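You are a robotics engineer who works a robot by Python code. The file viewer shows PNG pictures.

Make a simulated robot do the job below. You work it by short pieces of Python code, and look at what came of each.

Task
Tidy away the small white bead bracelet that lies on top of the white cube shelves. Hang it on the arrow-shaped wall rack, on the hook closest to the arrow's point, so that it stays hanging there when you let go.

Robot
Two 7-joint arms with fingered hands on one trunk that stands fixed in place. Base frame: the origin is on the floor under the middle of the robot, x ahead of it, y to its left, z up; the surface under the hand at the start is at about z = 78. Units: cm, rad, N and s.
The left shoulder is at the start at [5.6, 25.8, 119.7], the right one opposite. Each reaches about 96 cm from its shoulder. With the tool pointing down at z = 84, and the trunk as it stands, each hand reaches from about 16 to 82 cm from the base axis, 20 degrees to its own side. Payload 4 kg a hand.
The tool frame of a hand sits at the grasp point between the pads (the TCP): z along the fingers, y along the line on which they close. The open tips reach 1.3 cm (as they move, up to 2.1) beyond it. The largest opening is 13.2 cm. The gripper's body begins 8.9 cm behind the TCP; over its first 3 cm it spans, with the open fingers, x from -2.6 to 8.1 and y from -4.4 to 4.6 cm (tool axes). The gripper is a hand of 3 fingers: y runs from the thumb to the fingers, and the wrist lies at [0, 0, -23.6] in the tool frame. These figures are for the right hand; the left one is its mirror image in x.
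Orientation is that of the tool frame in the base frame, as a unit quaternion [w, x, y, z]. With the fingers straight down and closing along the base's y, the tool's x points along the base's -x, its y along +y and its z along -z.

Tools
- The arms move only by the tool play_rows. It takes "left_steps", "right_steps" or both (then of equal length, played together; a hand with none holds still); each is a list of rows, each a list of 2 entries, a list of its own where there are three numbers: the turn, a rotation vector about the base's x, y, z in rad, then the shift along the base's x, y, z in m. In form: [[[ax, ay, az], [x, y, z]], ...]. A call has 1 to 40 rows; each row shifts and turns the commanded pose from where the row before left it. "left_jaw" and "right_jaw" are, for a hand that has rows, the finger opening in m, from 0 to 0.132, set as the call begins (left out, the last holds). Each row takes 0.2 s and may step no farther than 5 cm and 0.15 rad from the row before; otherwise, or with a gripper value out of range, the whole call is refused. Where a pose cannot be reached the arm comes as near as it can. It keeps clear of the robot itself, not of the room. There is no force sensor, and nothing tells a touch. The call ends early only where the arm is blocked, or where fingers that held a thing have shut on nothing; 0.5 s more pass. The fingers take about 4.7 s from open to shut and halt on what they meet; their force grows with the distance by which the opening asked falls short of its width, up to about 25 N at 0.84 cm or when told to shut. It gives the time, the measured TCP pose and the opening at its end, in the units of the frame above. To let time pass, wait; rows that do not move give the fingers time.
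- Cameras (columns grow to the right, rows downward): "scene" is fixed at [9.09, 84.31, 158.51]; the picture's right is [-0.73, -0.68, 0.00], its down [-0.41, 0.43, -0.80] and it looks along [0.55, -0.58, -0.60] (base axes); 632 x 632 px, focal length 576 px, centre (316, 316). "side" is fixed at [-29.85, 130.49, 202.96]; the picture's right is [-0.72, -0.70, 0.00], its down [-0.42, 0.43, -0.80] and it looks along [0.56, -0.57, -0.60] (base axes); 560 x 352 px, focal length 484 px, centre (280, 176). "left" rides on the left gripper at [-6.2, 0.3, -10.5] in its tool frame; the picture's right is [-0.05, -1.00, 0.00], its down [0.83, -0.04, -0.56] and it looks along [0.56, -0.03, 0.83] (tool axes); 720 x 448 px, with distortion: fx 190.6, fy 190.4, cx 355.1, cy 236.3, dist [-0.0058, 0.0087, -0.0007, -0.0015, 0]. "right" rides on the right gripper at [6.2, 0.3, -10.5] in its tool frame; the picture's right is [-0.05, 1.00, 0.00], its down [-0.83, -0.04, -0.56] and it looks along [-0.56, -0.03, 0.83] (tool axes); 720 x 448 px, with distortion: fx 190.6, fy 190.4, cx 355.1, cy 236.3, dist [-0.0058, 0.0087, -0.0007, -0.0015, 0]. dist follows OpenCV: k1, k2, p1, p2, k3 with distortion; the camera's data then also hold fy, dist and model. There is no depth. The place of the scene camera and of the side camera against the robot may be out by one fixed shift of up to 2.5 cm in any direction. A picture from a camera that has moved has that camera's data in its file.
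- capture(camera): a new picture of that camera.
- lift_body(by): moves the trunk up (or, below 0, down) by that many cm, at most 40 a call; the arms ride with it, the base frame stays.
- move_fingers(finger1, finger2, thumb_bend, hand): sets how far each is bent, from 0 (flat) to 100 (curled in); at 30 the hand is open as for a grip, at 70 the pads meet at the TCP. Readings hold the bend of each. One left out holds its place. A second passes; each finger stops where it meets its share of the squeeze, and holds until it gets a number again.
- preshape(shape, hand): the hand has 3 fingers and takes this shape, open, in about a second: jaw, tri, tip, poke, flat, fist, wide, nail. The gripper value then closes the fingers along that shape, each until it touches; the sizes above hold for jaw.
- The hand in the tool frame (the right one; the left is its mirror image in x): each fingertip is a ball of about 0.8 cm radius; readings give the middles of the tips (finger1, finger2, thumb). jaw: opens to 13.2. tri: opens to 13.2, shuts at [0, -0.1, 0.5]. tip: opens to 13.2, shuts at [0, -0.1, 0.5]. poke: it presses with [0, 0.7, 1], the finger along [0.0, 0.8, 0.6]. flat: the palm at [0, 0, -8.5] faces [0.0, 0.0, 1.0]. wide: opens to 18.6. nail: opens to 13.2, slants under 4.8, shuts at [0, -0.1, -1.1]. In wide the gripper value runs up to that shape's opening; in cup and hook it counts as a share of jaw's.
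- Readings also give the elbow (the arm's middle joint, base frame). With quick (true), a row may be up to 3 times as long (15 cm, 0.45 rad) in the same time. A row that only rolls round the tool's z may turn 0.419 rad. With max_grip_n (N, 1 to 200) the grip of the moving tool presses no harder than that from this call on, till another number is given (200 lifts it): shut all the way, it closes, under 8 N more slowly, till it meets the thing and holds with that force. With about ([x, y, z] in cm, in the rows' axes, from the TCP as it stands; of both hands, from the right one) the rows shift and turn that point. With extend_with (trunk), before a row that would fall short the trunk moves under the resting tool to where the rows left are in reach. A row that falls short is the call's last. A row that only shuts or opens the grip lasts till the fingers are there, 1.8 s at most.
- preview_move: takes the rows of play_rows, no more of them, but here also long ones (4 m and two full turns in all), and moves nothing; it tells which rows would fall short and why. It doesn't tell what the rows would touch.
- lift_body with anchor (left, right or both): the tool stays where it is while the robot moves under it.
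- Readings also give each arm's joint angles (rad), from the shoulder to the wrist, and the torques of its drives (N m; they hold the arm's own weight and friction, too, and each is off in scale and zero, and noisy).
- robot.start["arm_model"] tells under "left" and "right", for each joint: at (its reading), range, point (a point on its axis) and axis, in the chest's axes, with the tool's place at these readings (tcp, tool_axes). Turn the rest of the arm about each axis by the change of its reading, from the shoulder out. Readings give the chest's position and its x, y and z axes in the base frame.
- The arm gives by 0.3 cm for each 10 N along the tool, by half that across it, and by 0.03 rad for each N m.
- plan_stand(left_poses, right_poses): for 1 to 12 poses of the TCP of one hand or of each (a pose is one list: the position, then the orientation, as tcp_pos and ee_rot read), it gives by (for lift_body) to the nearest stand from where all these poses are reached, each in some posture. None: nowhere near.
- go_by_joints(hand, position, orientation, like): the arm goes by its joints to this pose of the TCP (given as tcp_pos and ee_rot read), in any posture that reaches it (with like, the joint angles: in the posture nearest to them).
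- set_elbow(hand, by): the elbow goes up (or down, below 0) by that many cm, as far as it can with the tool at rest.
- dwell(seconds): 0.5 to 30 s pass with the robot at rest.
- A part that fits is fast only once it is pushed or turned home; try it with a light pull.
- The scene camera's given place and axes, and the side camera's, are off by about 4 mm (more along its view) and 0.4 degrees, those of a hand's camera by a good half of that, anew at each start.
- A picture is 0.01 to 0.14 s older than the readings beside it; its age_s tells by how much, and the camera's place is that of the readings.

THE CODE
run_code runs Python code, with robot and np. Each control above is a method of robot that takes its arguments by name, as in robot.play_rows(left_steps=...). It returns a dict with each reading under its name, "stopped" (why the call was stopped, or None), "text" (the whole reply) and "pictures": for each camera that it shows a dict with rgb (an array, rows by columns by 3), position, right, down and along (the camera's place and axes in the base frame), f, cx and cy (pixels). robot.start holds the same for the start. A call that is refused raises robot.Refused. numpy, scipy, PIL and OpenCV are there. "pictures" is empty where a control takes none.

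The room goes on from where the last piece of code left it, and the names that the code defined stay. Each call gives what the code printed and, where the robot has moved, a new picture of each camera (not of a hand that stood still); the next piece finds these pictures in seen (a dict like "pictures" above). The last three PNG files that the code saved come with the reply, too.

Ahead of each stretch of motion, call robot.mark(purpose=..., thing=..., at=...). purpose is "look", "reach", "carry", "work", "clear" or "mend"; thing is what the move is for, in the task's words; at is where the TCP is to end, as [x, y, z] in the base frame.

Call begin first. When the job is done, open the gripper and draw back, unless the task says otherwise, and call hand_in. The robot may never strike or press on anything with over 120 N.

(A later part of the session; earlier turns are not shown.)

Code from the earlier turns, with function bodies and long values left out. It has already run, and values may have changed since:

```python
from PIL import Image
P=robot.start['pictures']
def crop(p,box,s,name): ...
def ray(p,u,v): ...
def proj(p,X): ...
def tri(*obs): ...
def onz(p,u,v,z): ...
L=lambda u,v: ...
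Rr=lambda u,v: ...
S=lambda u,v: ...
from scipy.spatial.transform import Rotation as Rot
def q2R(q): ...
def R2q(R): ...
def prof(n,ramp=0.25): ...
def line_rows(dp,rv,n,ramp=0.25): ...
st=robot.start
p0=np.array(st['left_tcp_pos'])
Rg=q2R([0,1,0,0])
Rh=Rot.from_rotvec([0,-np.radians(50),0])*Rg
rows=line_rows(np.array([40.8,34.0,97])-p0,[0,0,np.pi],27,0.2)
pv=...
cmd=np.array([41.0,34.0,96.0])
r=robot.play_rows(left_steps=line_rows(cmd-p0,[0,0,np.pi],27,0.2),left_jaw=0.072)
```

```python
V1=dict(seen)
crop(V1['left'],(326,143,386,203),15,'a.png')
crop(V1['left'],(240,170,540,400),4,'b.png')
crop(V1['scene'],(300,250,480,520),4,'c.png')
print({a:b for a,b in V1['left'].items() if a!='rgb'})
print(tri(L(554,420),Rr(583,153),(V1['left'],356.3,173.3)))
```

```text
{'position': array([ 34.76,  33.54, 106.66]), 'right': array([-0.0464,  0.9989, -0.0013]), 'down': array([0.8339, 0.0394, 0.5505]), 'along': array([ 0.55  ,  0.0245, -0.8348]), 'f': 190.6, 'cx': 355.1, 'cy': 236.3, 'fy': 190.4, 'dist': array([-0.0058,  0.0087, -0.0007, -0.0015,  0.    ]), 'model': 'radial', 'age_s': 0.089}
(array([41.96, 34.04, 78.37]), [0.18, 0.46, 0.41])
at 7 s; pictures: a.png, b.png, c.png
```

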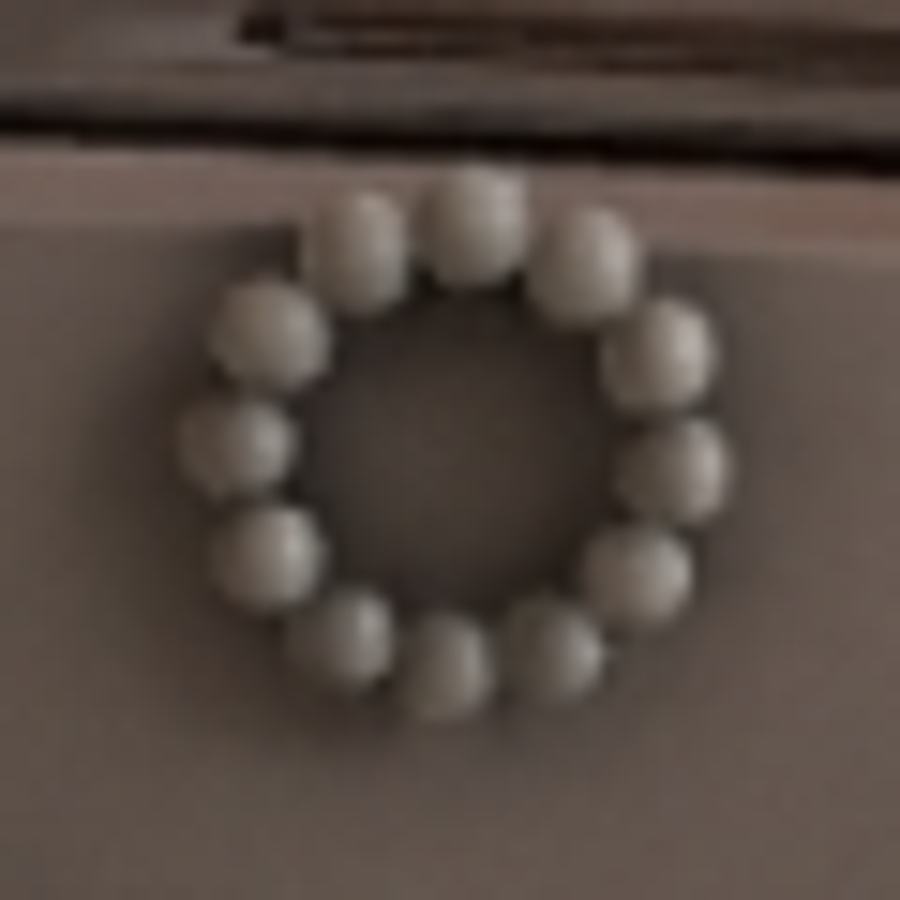

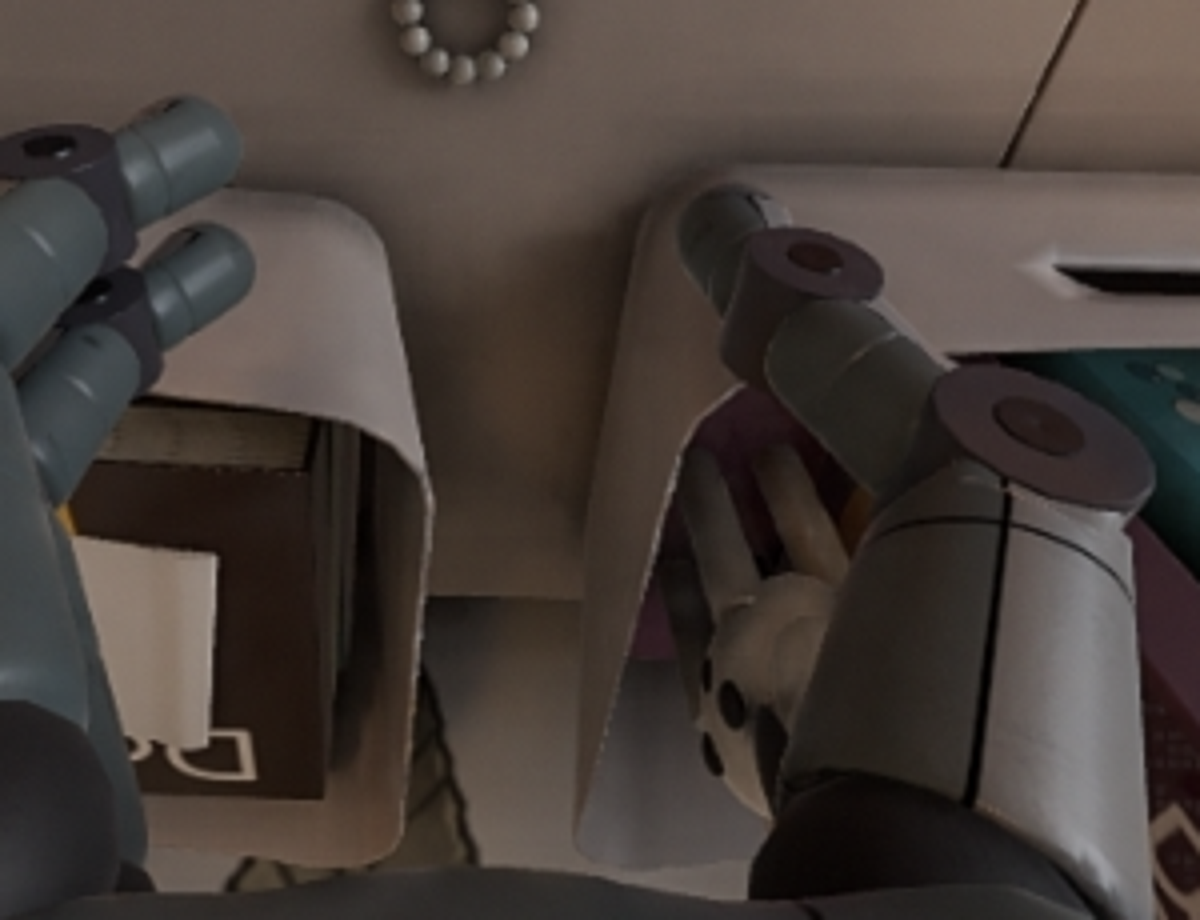

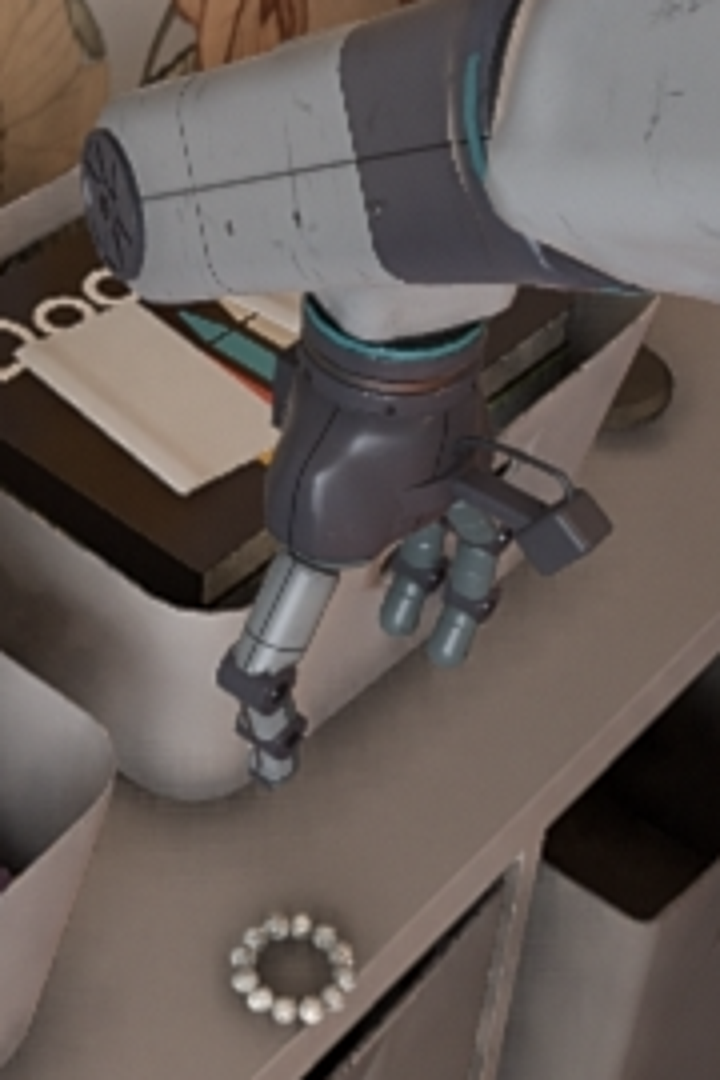

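```python
b1=np.array([(472,226),(582,268),(659,355),(674,471),(637,579),(550,648),(444,667),(341,637),(266,558),(236,445),(270,334),(355,254)])/15+[326-.5,143-.5]
for z in (77.8,78.4):
    X=np.array([onz(V1['left'],u,v,z) for u,v in b1]);c=X.mean(0);print(c,np.linalg.norm(X-c,axis=1).round(2),np.degrees(np.arctan2(*(X-c)[:,1::-1].T)).round(0))
print([onz(V1['left'],240+u/4,170+v/4,93.3) for u,v in [(740,385),(700,420),(680,465),(420,480),(380,440),(300,412),(1000,352)]])
new=np.array([41.8,34.2,82.0])
r=robot.play_rows(left_steps=line_rows(new-cmd,[0,0,0],9,0.35));cmd=new
def show(r):
    print({k:r[k] for k in r if k.startswith('left') or k in('t','stopped')})
show(r)
```

```text
[42.49583333 34.         77.8       ] [2.18 2.15 2.19 2.16 2.19 2.15 2.12 2.17 2.17 2.19 2.17 2.15] [ 179.  149.  119.   89.   59.   29.   -1.  -31.  -60.  -91. -120. -150.]
[42.33583333 33.98833333 78.4       ] [2.13 2.11 2.15 2.11 2.14 2.1  2.08 2.12 2.12 2.15 2.12 2.11] [ 179.  149.  119.   89.   59.   29.   -1.  -31.  -60.  -91. -120. -150.]
[array([46.62, 40.65, 93.3 ]), array([47.79, 39.96, 93.3 ]), array([49.39, 39.8 , 93.3 ]), array([50.25, 33.2 , 93.3 ]), array([48.84, 32.19, 93.3 ]), array([47.98, 30.28, 93.3 ]), array([45.35, 46.32, 93.3 ])]
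{'stopped': None, 't': 8.9, 'left_tcp_pos': [41.65, 34.19, 82.37], 'left_ee_rot': [0.0, 1.0, -0.002, -0.002], 'left_width': 7.12, 'left_shape': 'jaw', 'left_bend': [48.0, 48.0, 48.0], 'left_fingertips': [[-1.19, 4.37, 0.51], [1.2, 4.43, 0.52], [0.03, -4.46, 0.43]], 'left_joint angles': [-0.595, 2.318, 0.077, 2.005, -1.257, 0.677, 2.171], 'left_joint torques': [12.93, 7.13, 6.38, -1.86, 0.57, 0.04, 0.07], 'left_elbow': [23.37, 50.58, 135.0], "left joints allow a turn about the tool's z of": [5.236, -1.047]}
at 9 s; pictures: scene, left, side
```

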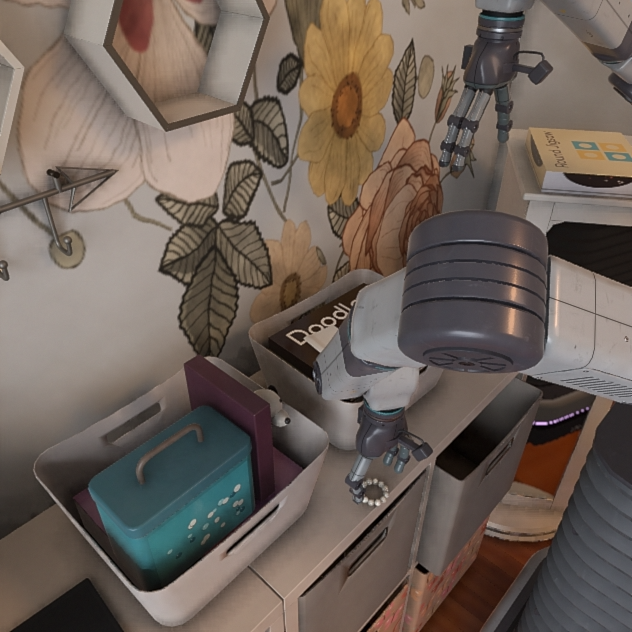

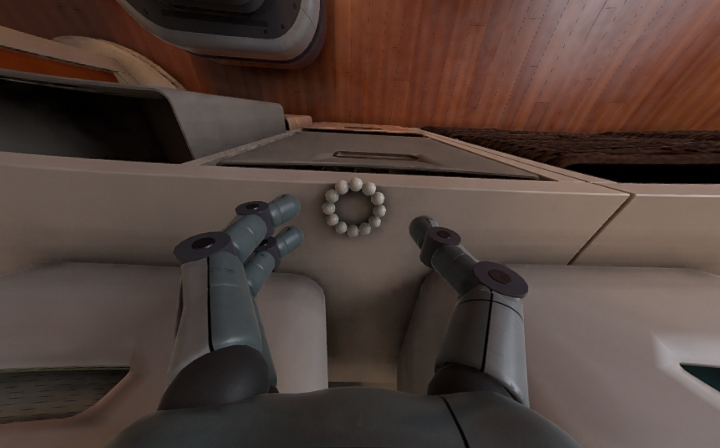

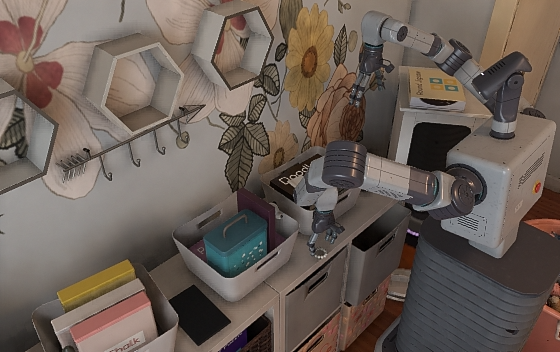

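```python
V2=dict(seen)
from PIL import ImageDraw
def over(p,box,s,name,balls=(),col='red'):
    im=Image.fromarray(p['rgb']).crop(box); im=im.resize((int(im.width*s),int(im.height*s)),Image.BICUBIC)
    im=im.point(lambda v:min(255,int(v*1.5)))
    d=ImageDraw.Draw(im)
    for c,rad in balls:
        w=np.array(c)-p['position'];w/=np.linalg.norm(w);a=np.cross(w,[0.3,0.5,0.1]);a/=np.linalg.norm(a);b=np.cross(w,a)
        pts=proj(p,np.array([c+rad*(np.cos(t)*a+np.sin(t)*b) for t in np.linspace(0,2*np.pi,30)]))
        d.line([((u+.5-box[0])*s,(v+.5-box[1])*s) for u,v in pts],fill=col,width=1)
    im.save(name)
def tips(r): return np.array(r['left_tcp_pos'])+q2R(r['left_ee_rot']).apply(r['left_fingertips'])
crop(V2['left'],(314,167,394,247),12,'a.png')
over(V2['left'],(250,160,460,280),6,'b.png',[(t,0.8) for t in tips(r)])
over(V2['scene'],(330,430,440,520),9,'c.png',[(t,0.8) for t in tips(r)])
print({a:b for a,b in V2['left'].items() if a!='rgb'})
```

```text
{'position': array([35.56, 33.85, 93.04]), 'right': array([-0.0454,  0.999 ,  0.002 ]), 'down': array([0.8331, 0.0367, 0.5519]), 'along': array([ 0.5512,  0.0267, -0.8339]), 'f': 190.6, 'cx': 355.1, 'cy': 236.3, 'fy': 190.4, 'dist': array([-0.0058,  0.0087, -0.0007, -0.0015,  0.    ]), 'model': 'radial', 'age_s': 0.079}
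at 9 s; pictures: a.png, b.png, c.png
```

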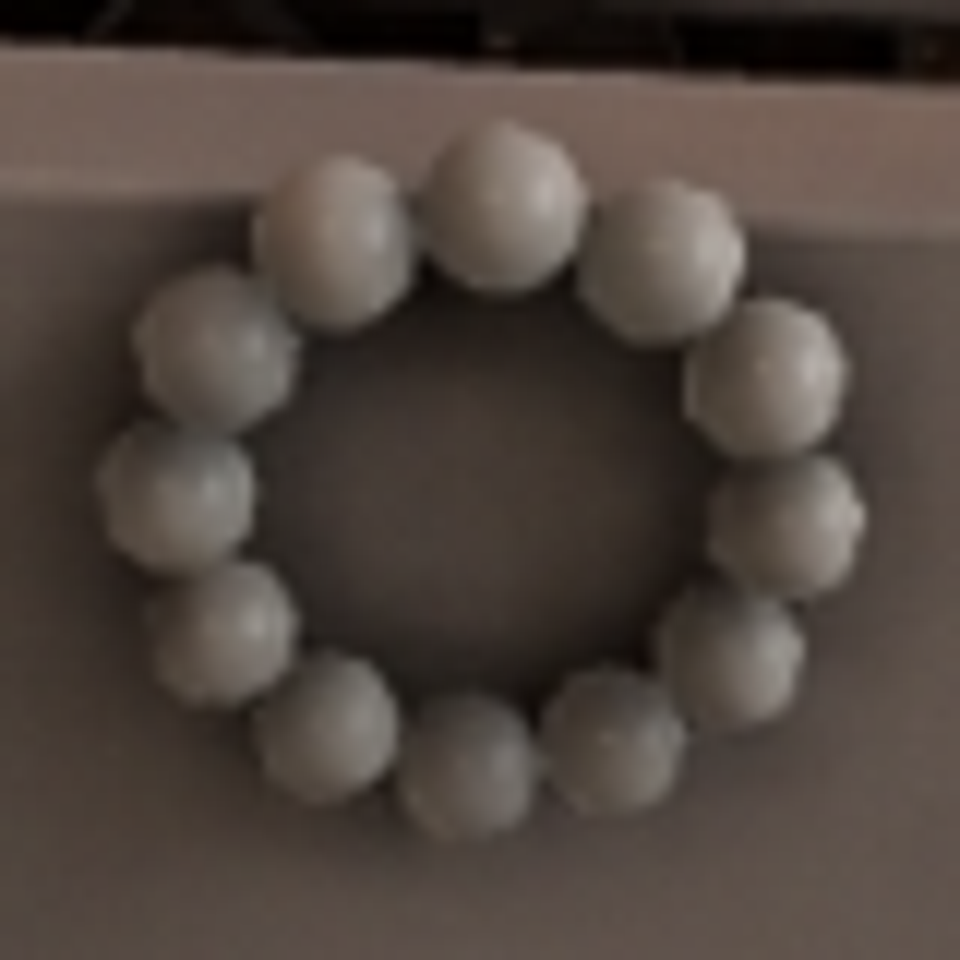

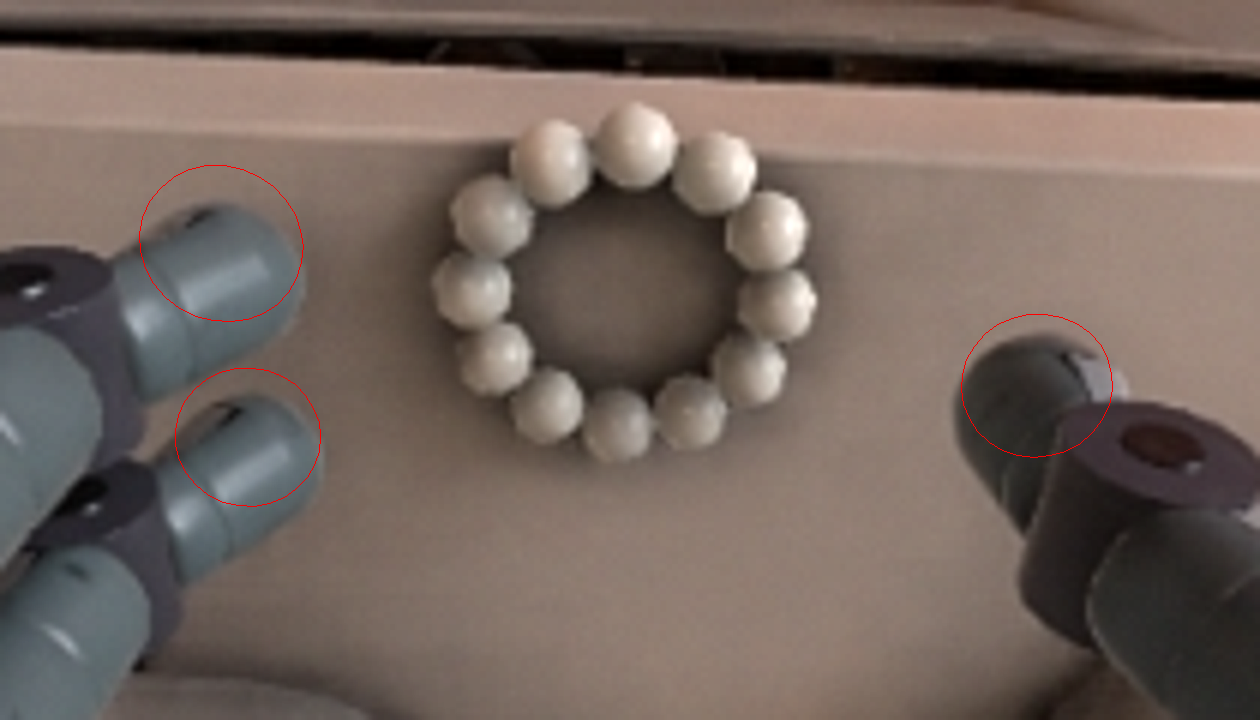

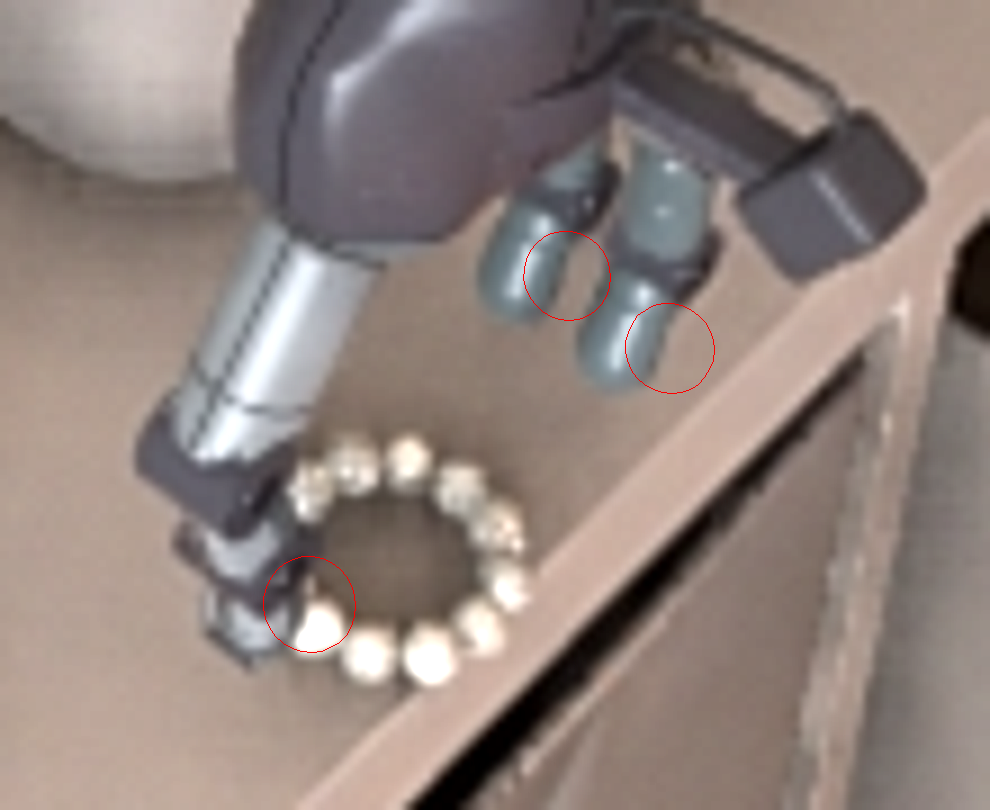

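```python
b2=np.array([(504,208),(660,262),(766,379),(787,526),(730,656),(612,741),(467,768),(326,727),(222,633),(176,498),(215,350),(335,243)])/12+[314-.5,167-.5]
for z in (77.6,78.0,78.4,78.8):
  for V,b in((V1,b1),(V2,b2)):
    X=np.array([onz(V['left'],u,v,z) for u,v in b]);c=X.mean(0);print(c.round(2),np.linalg.norm(X-c,axis=1).mean().round(3))
# seam line
def seam(p,rows,u0,u1,v0,v1):
    g=p['rgb'].astype(float).mean(2);out=[]
    for v in rows:
        uc=int(round(u0+(u1-u0)*(v-v0)/(v1-v0)));seg=g[v,uc-5:uc+6];w=np.maximum(np.median(seg)-seg-4,0);out.append((uc-5+(w*np.arange(11)).sum()/w.sum(),v))
    return out
s1=seam(V1['left'],range(170,208,3),512,491,166,211);s2=seam(V2['left'],range(202,260,4),632,568,197,264)
s0=seam(P['left'],range(82,107,2),310,312.5,79,109);sr=seam(P['right'],range(84,108,2),562,548.5,80,110)
for z in (77.2,77.6,78,78.4):
    print(z,[np.mean([onz(p,u,v,z) for u,v in s],0)[:2].round(2) for p,s in ((V1['left'],s1),(V2['left'],s2),(P['left'],s0),(P['right'],sr))])
c=robot.capture(camera='left');print(c['text'][:400])
T=tips(r);print(T)
for t,(u,v) in zip(T,[(228,278),(255,462),(1028,406)]):
    o,d=ray(V2['left'],250+u/6-.5,160+v/6-.5);print('hand cam off',(o+d*((t-o)@d)-t).round(2))
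for t,(u,v) in zip(T,[(618,348),(520,280),(250,615)]):
    o,d=ray(V2['scene'],330+u/9-.5,430+v/9-.5);print('scene off',(o+d*((t-o)@d)-t).round(2),onz(V2['scene'],330+u/9-.5,430+v/9-.5,t[2])-t)
```

```text
[42.55 34.   77.6 ] 2.181
[42.86 34.09 77.6 ] 2.257
[42.44 34.   78.  ] 2.15
[42.68 34.09 78.  ] 2.199
[42.34 33.99 78.4 ] 2.12
[42.48 34.08 78.4 ] 2.14
[42.23 33.98 78.8 ] 2.09
[42.3  34.08 78.8 ] 2.081
77.2 [array([43.96, 57.24]), array([44.4 , 58.02]), array([42.98, 57.03]), array([42.45, 56.88])]
77.6 [array([43.84, 56.92]), array([44.18, 57.41]), array([42.97, 56.95]), array([42.45, 56.54])]
78 [array([43.71, 56.6 ]), array([43.96, 56.8 ]), array([42.95, 56.87]), array([42.45, 56.21])]
78.4 [array([43.59, 56.28]), array([43.73, 56.19]), array([42.93, 56.8 ]), array([42.45, 55.87])]
taken
[[40.4404992  29.824799   81.864799  ]
 [42.83018096 29.75523964 81.84523964]
 [41.69611939 38.64984776 81.93984776]]
hand cam off [0.31 0.04 0.13]
hand cam off [0.25 0.07 0.14]
hand cam off [ 0.21 -0.06  0.09]
scene off [ 0.73  0.57 -0.1 ] [ 0.6895008  0.635201  -0.004799 ]
scene off [ 0.63  0.59 -0.13] [0.56981904 0.67476036 0.00476036]
scene off [ 0.68  0.78 -0.16] [6.13880609e-01 8.70152239e-01 1.52238782e-04]
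at 9 s; pictures: none, as the robot has not moved
```

```python
print(c['pictures']['left']['position'], c.keys())
AM=robot.start['arm_model']['left']
def fk(q,cp=np.array([2.06,0.29,120.1]),ca=np.array([[0.9899,-0.0003,-0.142],[0,1,-0.0018],[0.142,0.0018,0.9899]])):
    p=np.array(AM['tcp'],float)
    for i in range(6,-1,-1):
        a=np.array(AM['axis'][i]);a/=np.linalg.norm(a);o=np.array(AM['point'][i])
        p=o+Rot.from_rotvec(a*(q[i]-AM['at'][i])).apply(p-o)
    return cp+p@ca
print(fk(AM['at']),fk([-0.126, 2.314, -0.047, 2.126, -1.052, 0.935, 2.032]),fk(r['left_joint angles']),r['chest position'])
cur=np.array([41.68,34.2,82.42])
r=robot.play_rows(left_steps=line_rows(np.array([42.1,34.05,79.25])-cur,[0,0,0],6,0.4),left_jaw=0.066)
show(r);print(fk(r['left_joint angles']),r['chest position'])
```

```text
[35.56 33.85 93.04] dict_keys(['stopped', 'text', 'taken', 'pictures'])
[ 33.784104  44.86464  128.764156] [40.52114096 33.76721489 96.35290147] [41.31822043 34.08039601 82.72396487] [2.11, 0.32, 120.19]
{'stopped': None, 't': 10.5, 'left_tcp_pos': [42.08, 34.0, 79.45], 'left_ee_rot': [0.002, 1.0, -0.004, -0.001], 'left_width': 6.5, 'left_shape': 'jaw', 'left_bend': [51.0, 51.0, 50.0], 'left_fingertips': [[-1.19, 4.03, 0.56], [1.19, 3.99, 0.48], [-0.03, -4.25, 0.41]], 'left_joint angles': [-0.724, 2.311, 0.145, 1.948, -1.304, 0.646, 2.201], 'left_joint torques': [10.78, 6.77, 4.53, -0.92, 0.15, -0.02, 0.21], 'left_elbow': [25.35, 50.62, 132.31], "left joints allow a turn about the tool's z of": [5.236, -0.873]}
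[41.86849562 33.83057831 79.62236409] [2.02, 0.19, 120.16]
at 10 s; pictures: scene, left, side
```

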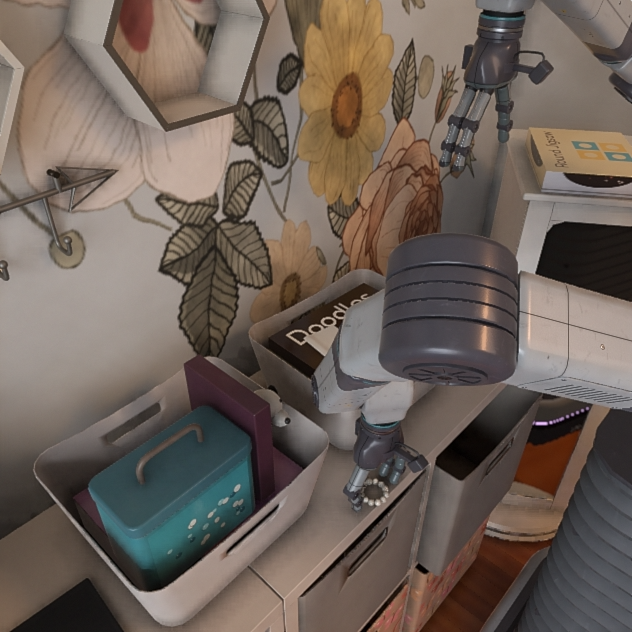

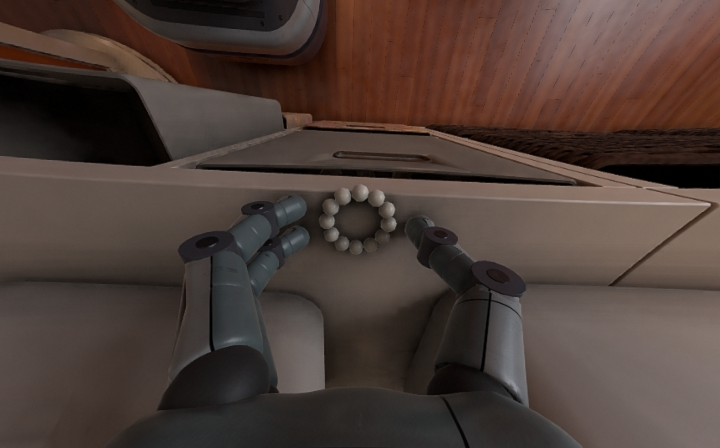

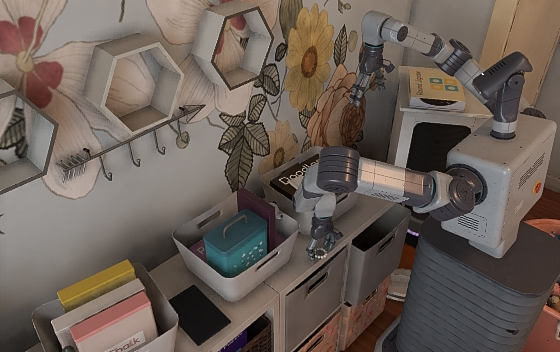

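```python
V3=dict(seen)
over(V3['left'],(250,160,460,280),6,'a.png',[(t+np.array([.26,0,.12]),0.8) for t in tips(r)])
over(V3['scene'],(330,440,440,530),9,'b.png',[(t+np.array([.68,.65,-.13]),0.8) for t in tips(r)])
over(V3['left'],(314,177,404,267),11,'c.png')
```

```text
at 10 s; pictures: a.png, b.png, c.png
```

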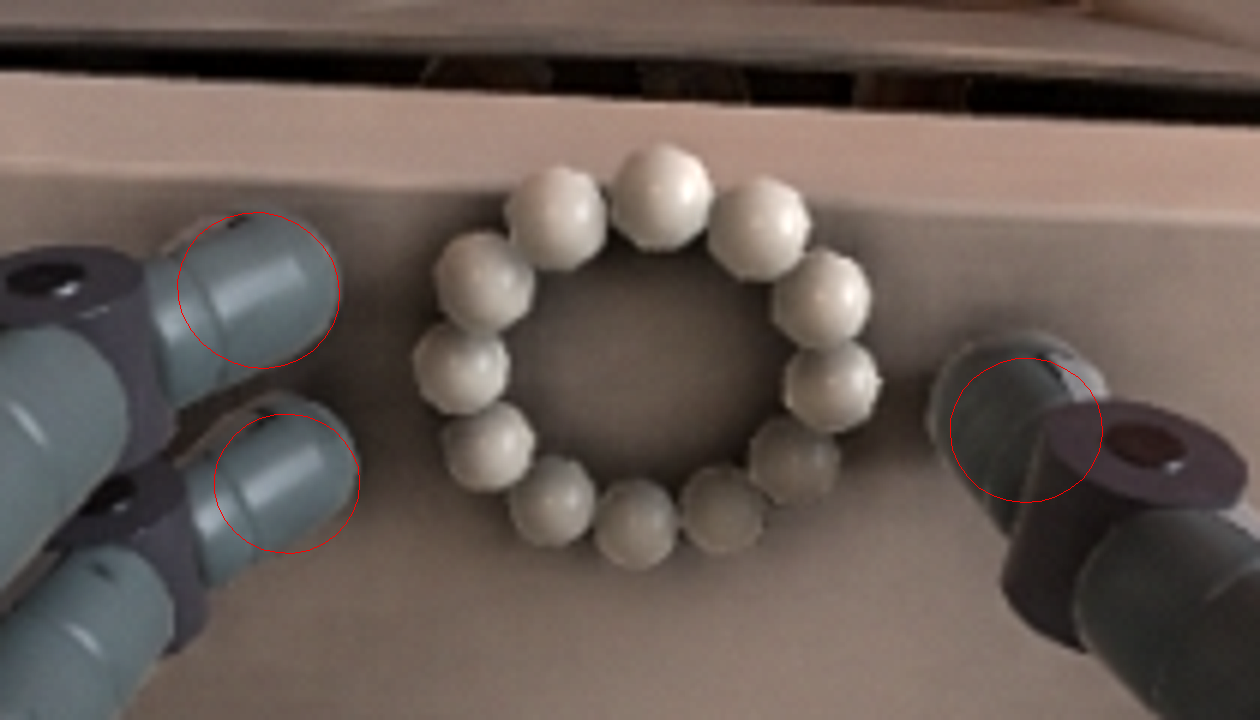

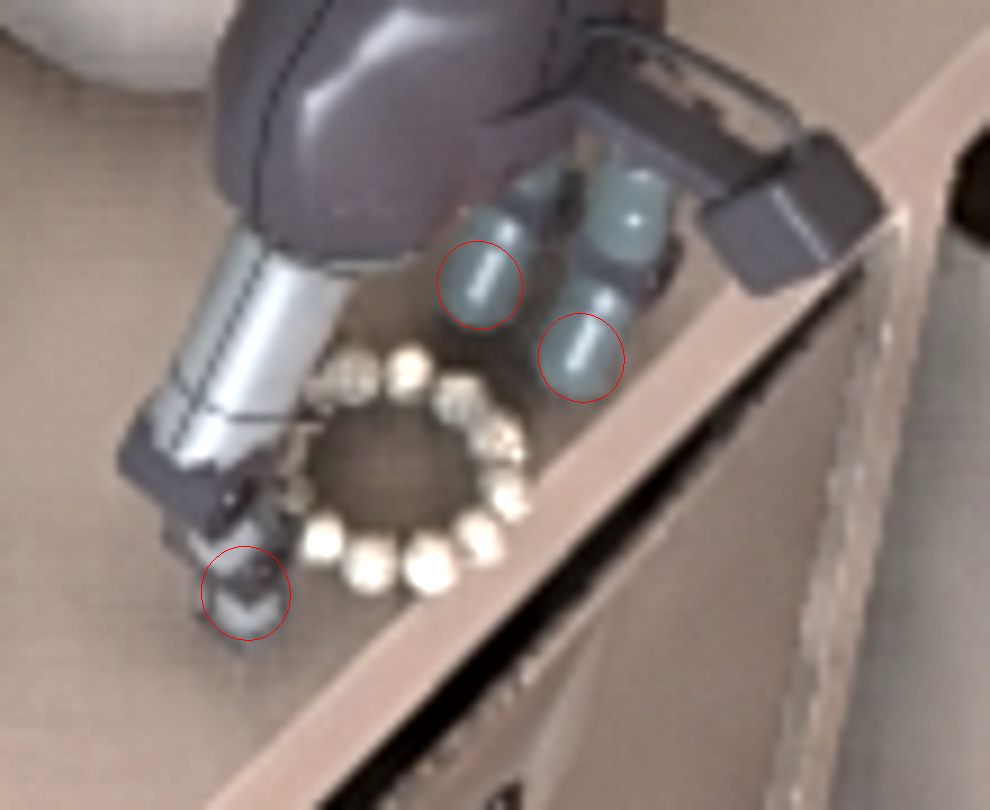

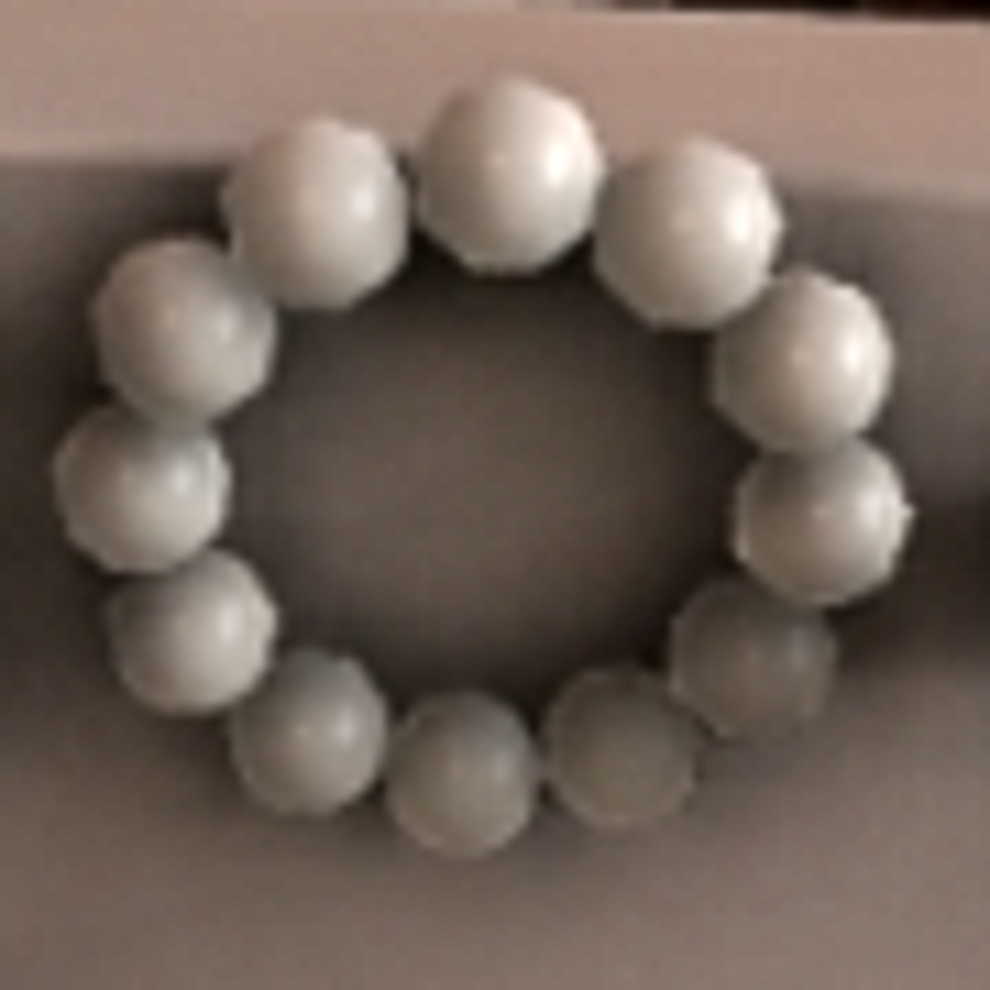

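```python
Z=[[0,0,0],[0,0,0]]
r=robot.play_rows(left_steps=[Z]*4,left_jaw=0.044,max_grip_n=8)
show(r)
c=robot.capture(camera='left')['pictures']['left']
over(c,(250,160,460,280),6,'a.png')
```

```text
{'stopped': None, 't': 12.4, 'left_tcp_pos': [42.13, 33.79, 79.37], 'left_ee_rot': [0.003, 1.0, -0.002, -0.001], 'left_width': 4.66, 'left_shape': 'jaw', 'left_bend': [55.0, 56.0, 57.0], 'left_fingertips': [[-1.2, 3.18, 0.47], [1.22, 3.08, 0.56], [-0.06, -2.98, 0.4]], 'left_joint angles': [-0.726, 2.311, 0.147, 1.948, -1.302, 0.646, 2.203], 'left_joint torques': [10.47, 6.77, 3.26, -1.91, -0.31, 0.38, 0.13], 'left_elbow': [25.35, 50.62, 132.31], "left joints allow a turn about the tool's z of": [5.236, -0.873]}
at 12 s; pictures: scene, left, side, a.png
```

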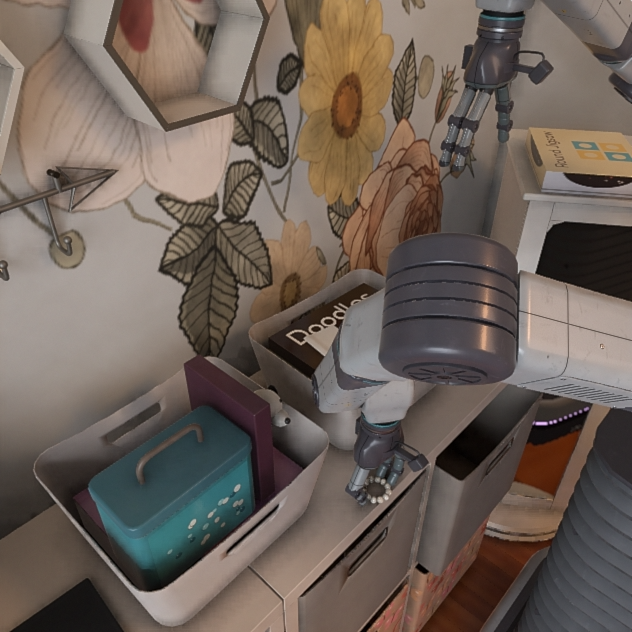

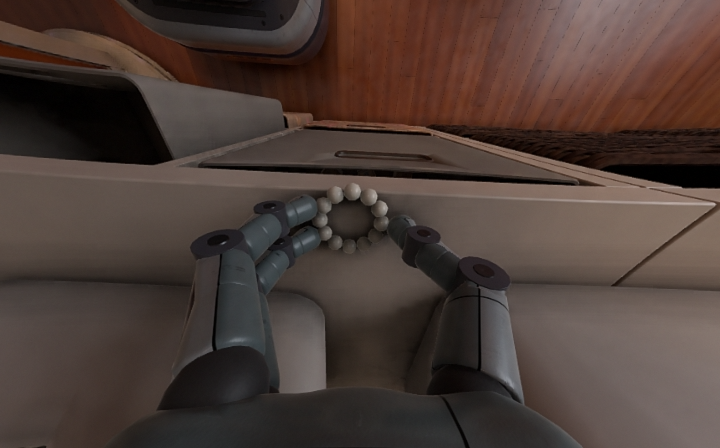

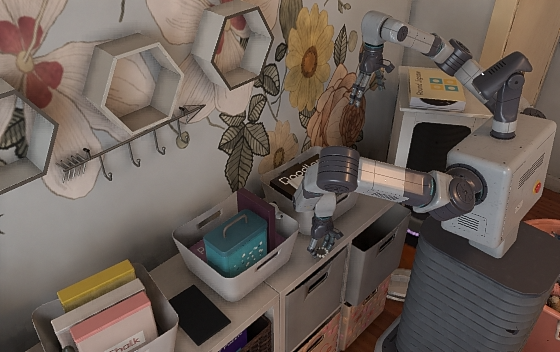

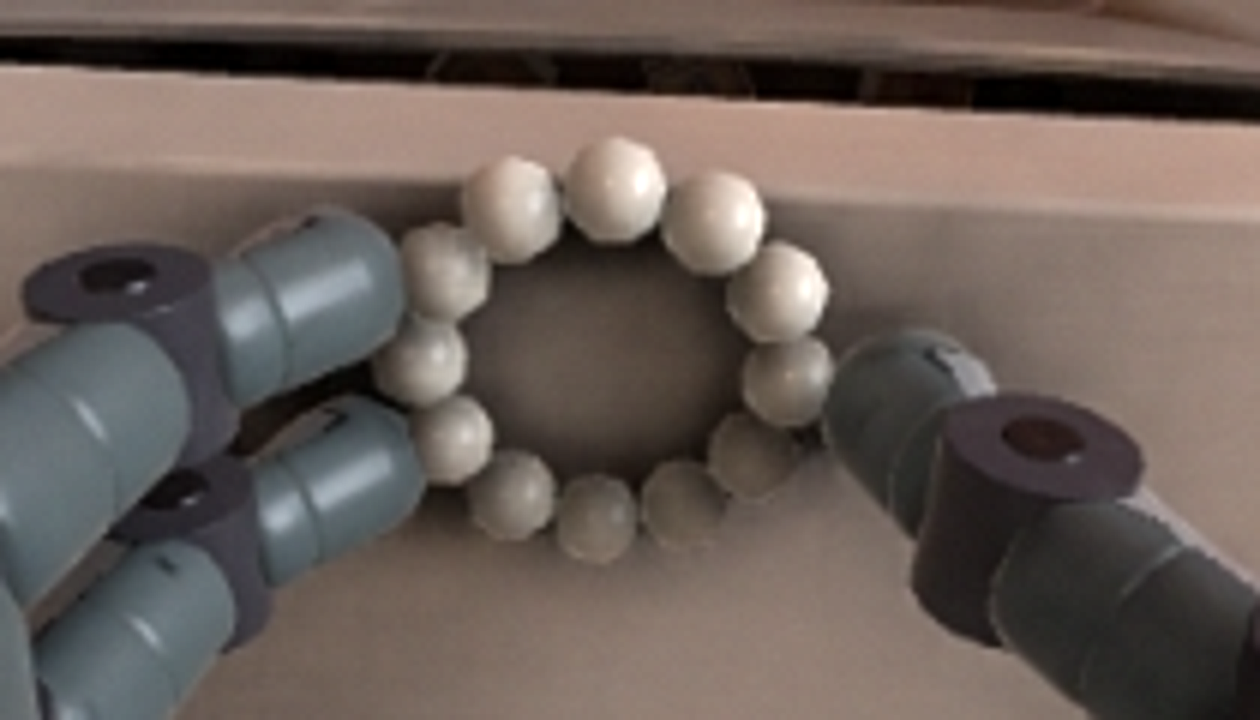

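```python
robot.mark(purpose="carry",thing="small white bead bracelet",at=[83.3,56.2,115.8])
r=robot.play_rows(left_steps=[[[0,0,0],[0,0,z]] for z in (0.001,0.003,0.005,0.007,0.006,0.003)],left_jaw=0.036)
show(r)
c=robot.capture(camera='left')['pictures']['left']
over(c,(250,160,460,280),6,'a.png')
c=robot.capture(camera='scene')['pictures']['scene']
over(c,(330,430,440,520),9,'b.png')
```

```text
{'stopped': None, 't': 13.9, 'left_tcp_pos': [42.23, 33.92, 81.73], 'left_ee_rot': [-0.001, 1.0, -0.002, -0.001], 'left_width': 4.56, 'left_shape': 'jaw', 'left_bend': [56.0, 56.0, 57.0], 'left_fingertips': [[-1.2, 3.18, 0.47], [1.22, 3.08, 0.56], [-0.06, -2.98, 0.4]], 'left_joint angles': [-0.648, 2.3, 0.126, 1.977, -1.286, 0.693, 2.19], 'left_joint torques': [12.63, 7.11, 6.4, -1.69, 0.64, 0.16, 0.11], 'left_elbow': [24.26, 51.01, 133.76], "left joints allow a turn about the tool's z of": [5.236, -1.047]}
at 14 s; pictures: scene, left, side, a.png, b.png
```

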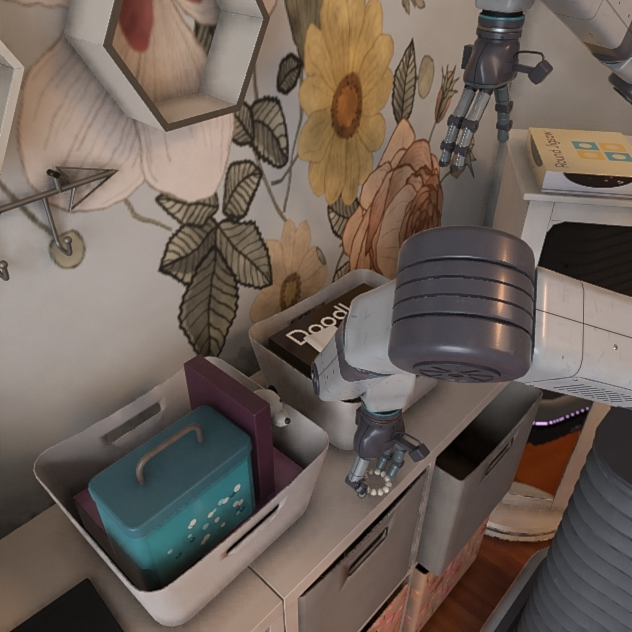

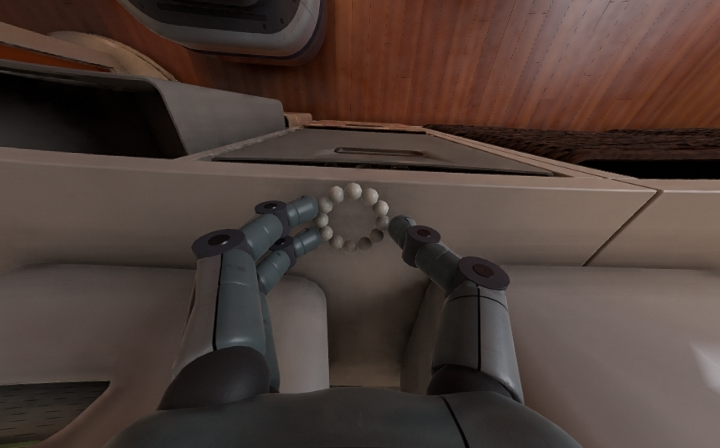

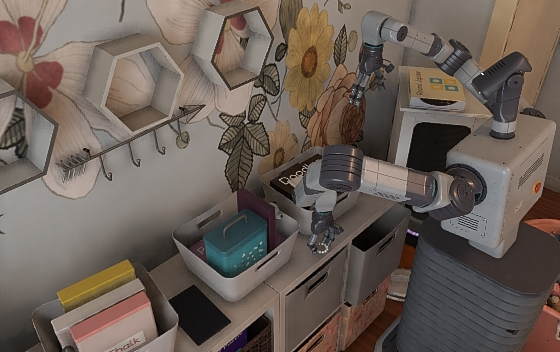

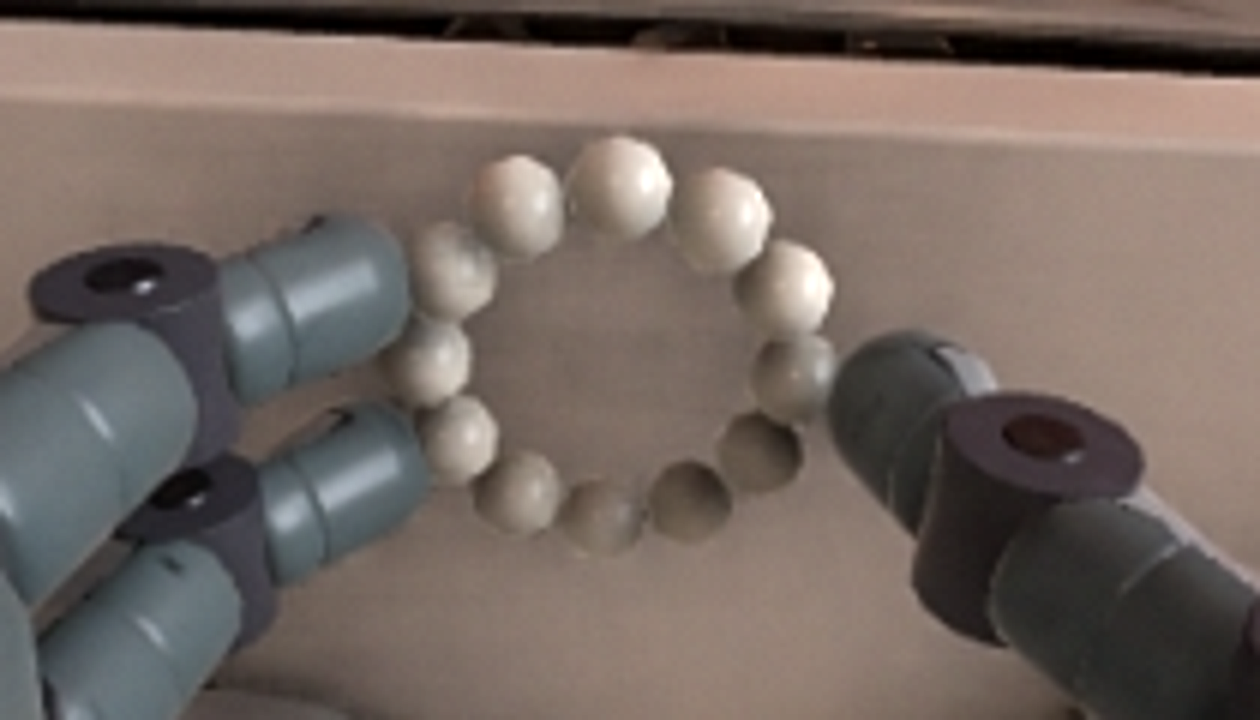

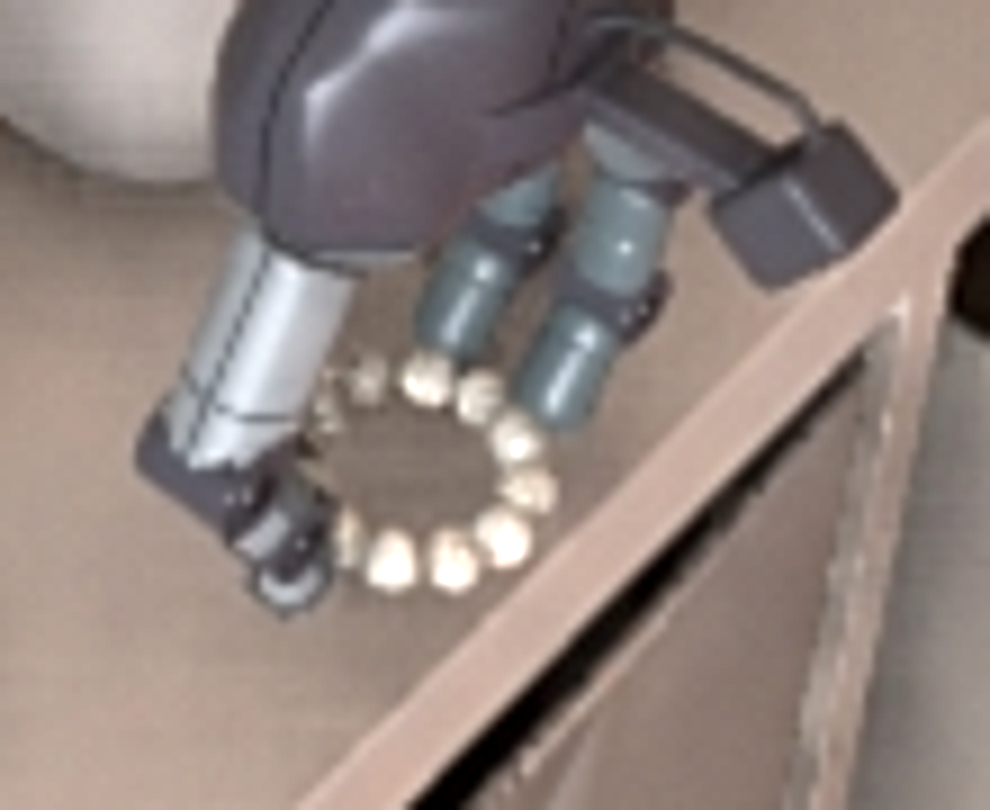

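```python
from math import comb
def bez(C,n,ramp=0.25):
    C=np.array(C,float);k=len(C)-1;t=np.linspace(0,1,1000)[:,None]
    B=sum(comb(k,i)*t**i*(1-t)**(k-i)*C[i] for i in range(k+1))
    s=np.r_[0,np.cumsum(np.linalg.norm(np.diff(B,axis=0),axis=1))];s/=s[-1];u=prof(n,ramp)
    return np.stack([np.interp(u,s,B[:,j]) for j in range(3)],1),u
cur=np.array(r['left_tcp_pos'])
pts,u=bez([cur,[41.0,33.9,100],[40,34,118],[58,53,125],[75.8,56.3,122.6]],30,0.22)
w=np.clip((u-0.25)/0.75,0,1);ang=np.radians(50)*(w*w*(3-2*w))
rows=[[[0,-float(a),0],(d/100).tolist()] for a,d in zip(np.diff(ang),np.diff(pts,axis=0))]
print(np.c_[pts,np.degrees(ang)].round(1))
print(robot.preview_move(left_steps=rows+[[[0,0,0],[0.07,0,-0.04]],[[0,0,0],[0.015,0,-0.035]]])['text'])
```

```text
[[ 42.2  33.9  81.7   0. ]
 [ 42.2  33.9  82.    0. ]
 [ 42.2  33.9  82.6   0. ]
 [ 42.1  33.9  83.7   0. ]
 [ 42.   33.9  85.3   0. ]
 [ 41.9  34.   87.3   0. ]
 [ 41.8  34.   89.8   0. ]
 [ 41.8  34.2  92.7   0. ]
 [ 41.8  34.4  95.6   0. ]
 [ 42.   34.8  98.6   0. ]
 [ 42.4  35.3 101.5   0.3]
 [ 43.   36.  104.3   1.6]
 [ 43.8  36.9 107.    3.5]
 [ 44.9  38.  109.5   6.2]
 [ 46.2  39.2 111.9   9.3]
 [ 47.7  40.6 114.   13. ]
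 [ 49.4  42.1 115.9  16.9]
 [ 51.3  43.7 117.5  21.1]
 [ 53.4  45.2 118.9  25.3]
 [ 55.6  46.8 120.1  29.6]
 [ 57.9  48.4 121.1  33.7]
 [ 60.4  49.9 121.8  37.6]
 [ 62.9  51.4 122.4  41.1]
 [ 65.5  52.7 122.8  44.2]
 [ 68.1  53.9 123.   46.8]
 [ 70.4  54.8 123.   48.4]
 [ 72.3  55.4 122.9  49.3]
 [ 73.8  55.9 122.8  49.8]
 [ 74.9  56.1 122.7  50. ]
 [ 75.6  56.3 122.6  50. ]
 [ 75.8  56.3 122.6  50. ]]
every row is in reach
left fingertips at the last pose, as now bent (base frame): [[83.8, 53.1, 113.7], [85.4, 53.2, 115.5], [84.5, 59.3, 114.7]]
at 14 s; pictures: scene, side
```

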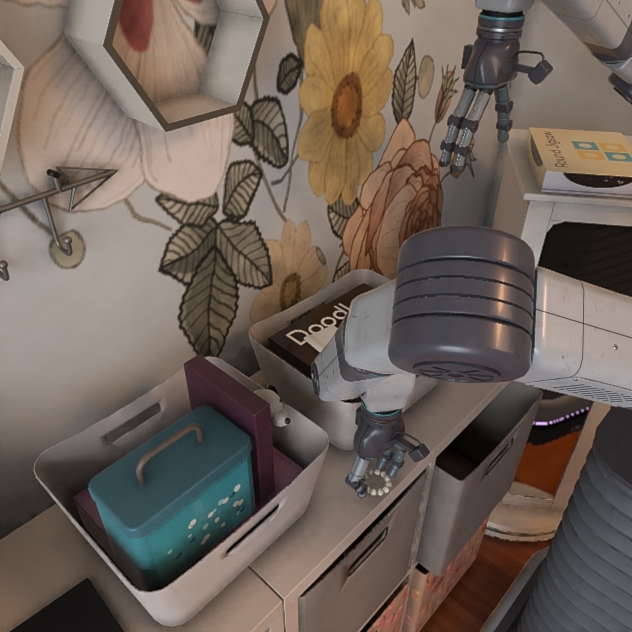

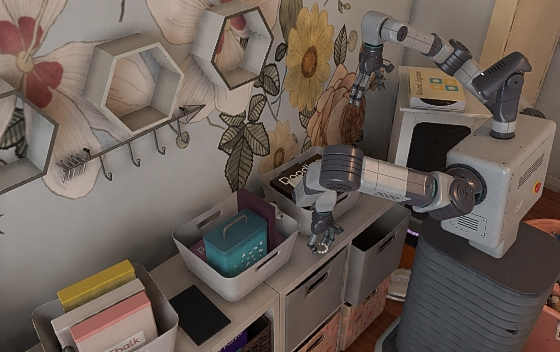

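```python
r=robot.play_rows(left_steps=rows)
show(r)
V4={k:robot.capture(camera=k)['pictures'][k] for k in ('left','scene','right')}
over(V4['left'],(250,160,460,330),6,'a.png')
over(V4['scene'],(0,150,180,300),6,'b.png')
over(V4['right'],(560,260,720,420),6,'c.png')
```

```text
{'stopped': None, 't': 20.8, 'left_tcp_pos': [75.54, 56.4, 122.4], 'left_ee_rot': [0.003, 0.906, -0.001, 0.422], 'left_width': 4.55, 'left_shape': 'jaw', 'left_bend': [56.0, 56.0, 57.0], 'left_fingertips': [[-1.2, 3.18, 0.47], [1.22, 3.08, 0.56], [-0.06, -2.98, 0.4]], 'left_joint angles': [-0.466, 2.182, 0.41, 1.082, -0.785, 0.714, 1.283], 'left_joint torques': [15.38, 12.58, 8.77, -5.01, 0.9, -0.66, 0.16], 'left_elbow': [19.45, 52.88, 134.84], "left joints allow a turn about the tool's z of": [4.363, -2.269]}
at 21 s; pictures: scene, left, side, a.png, b.png, c.png
```

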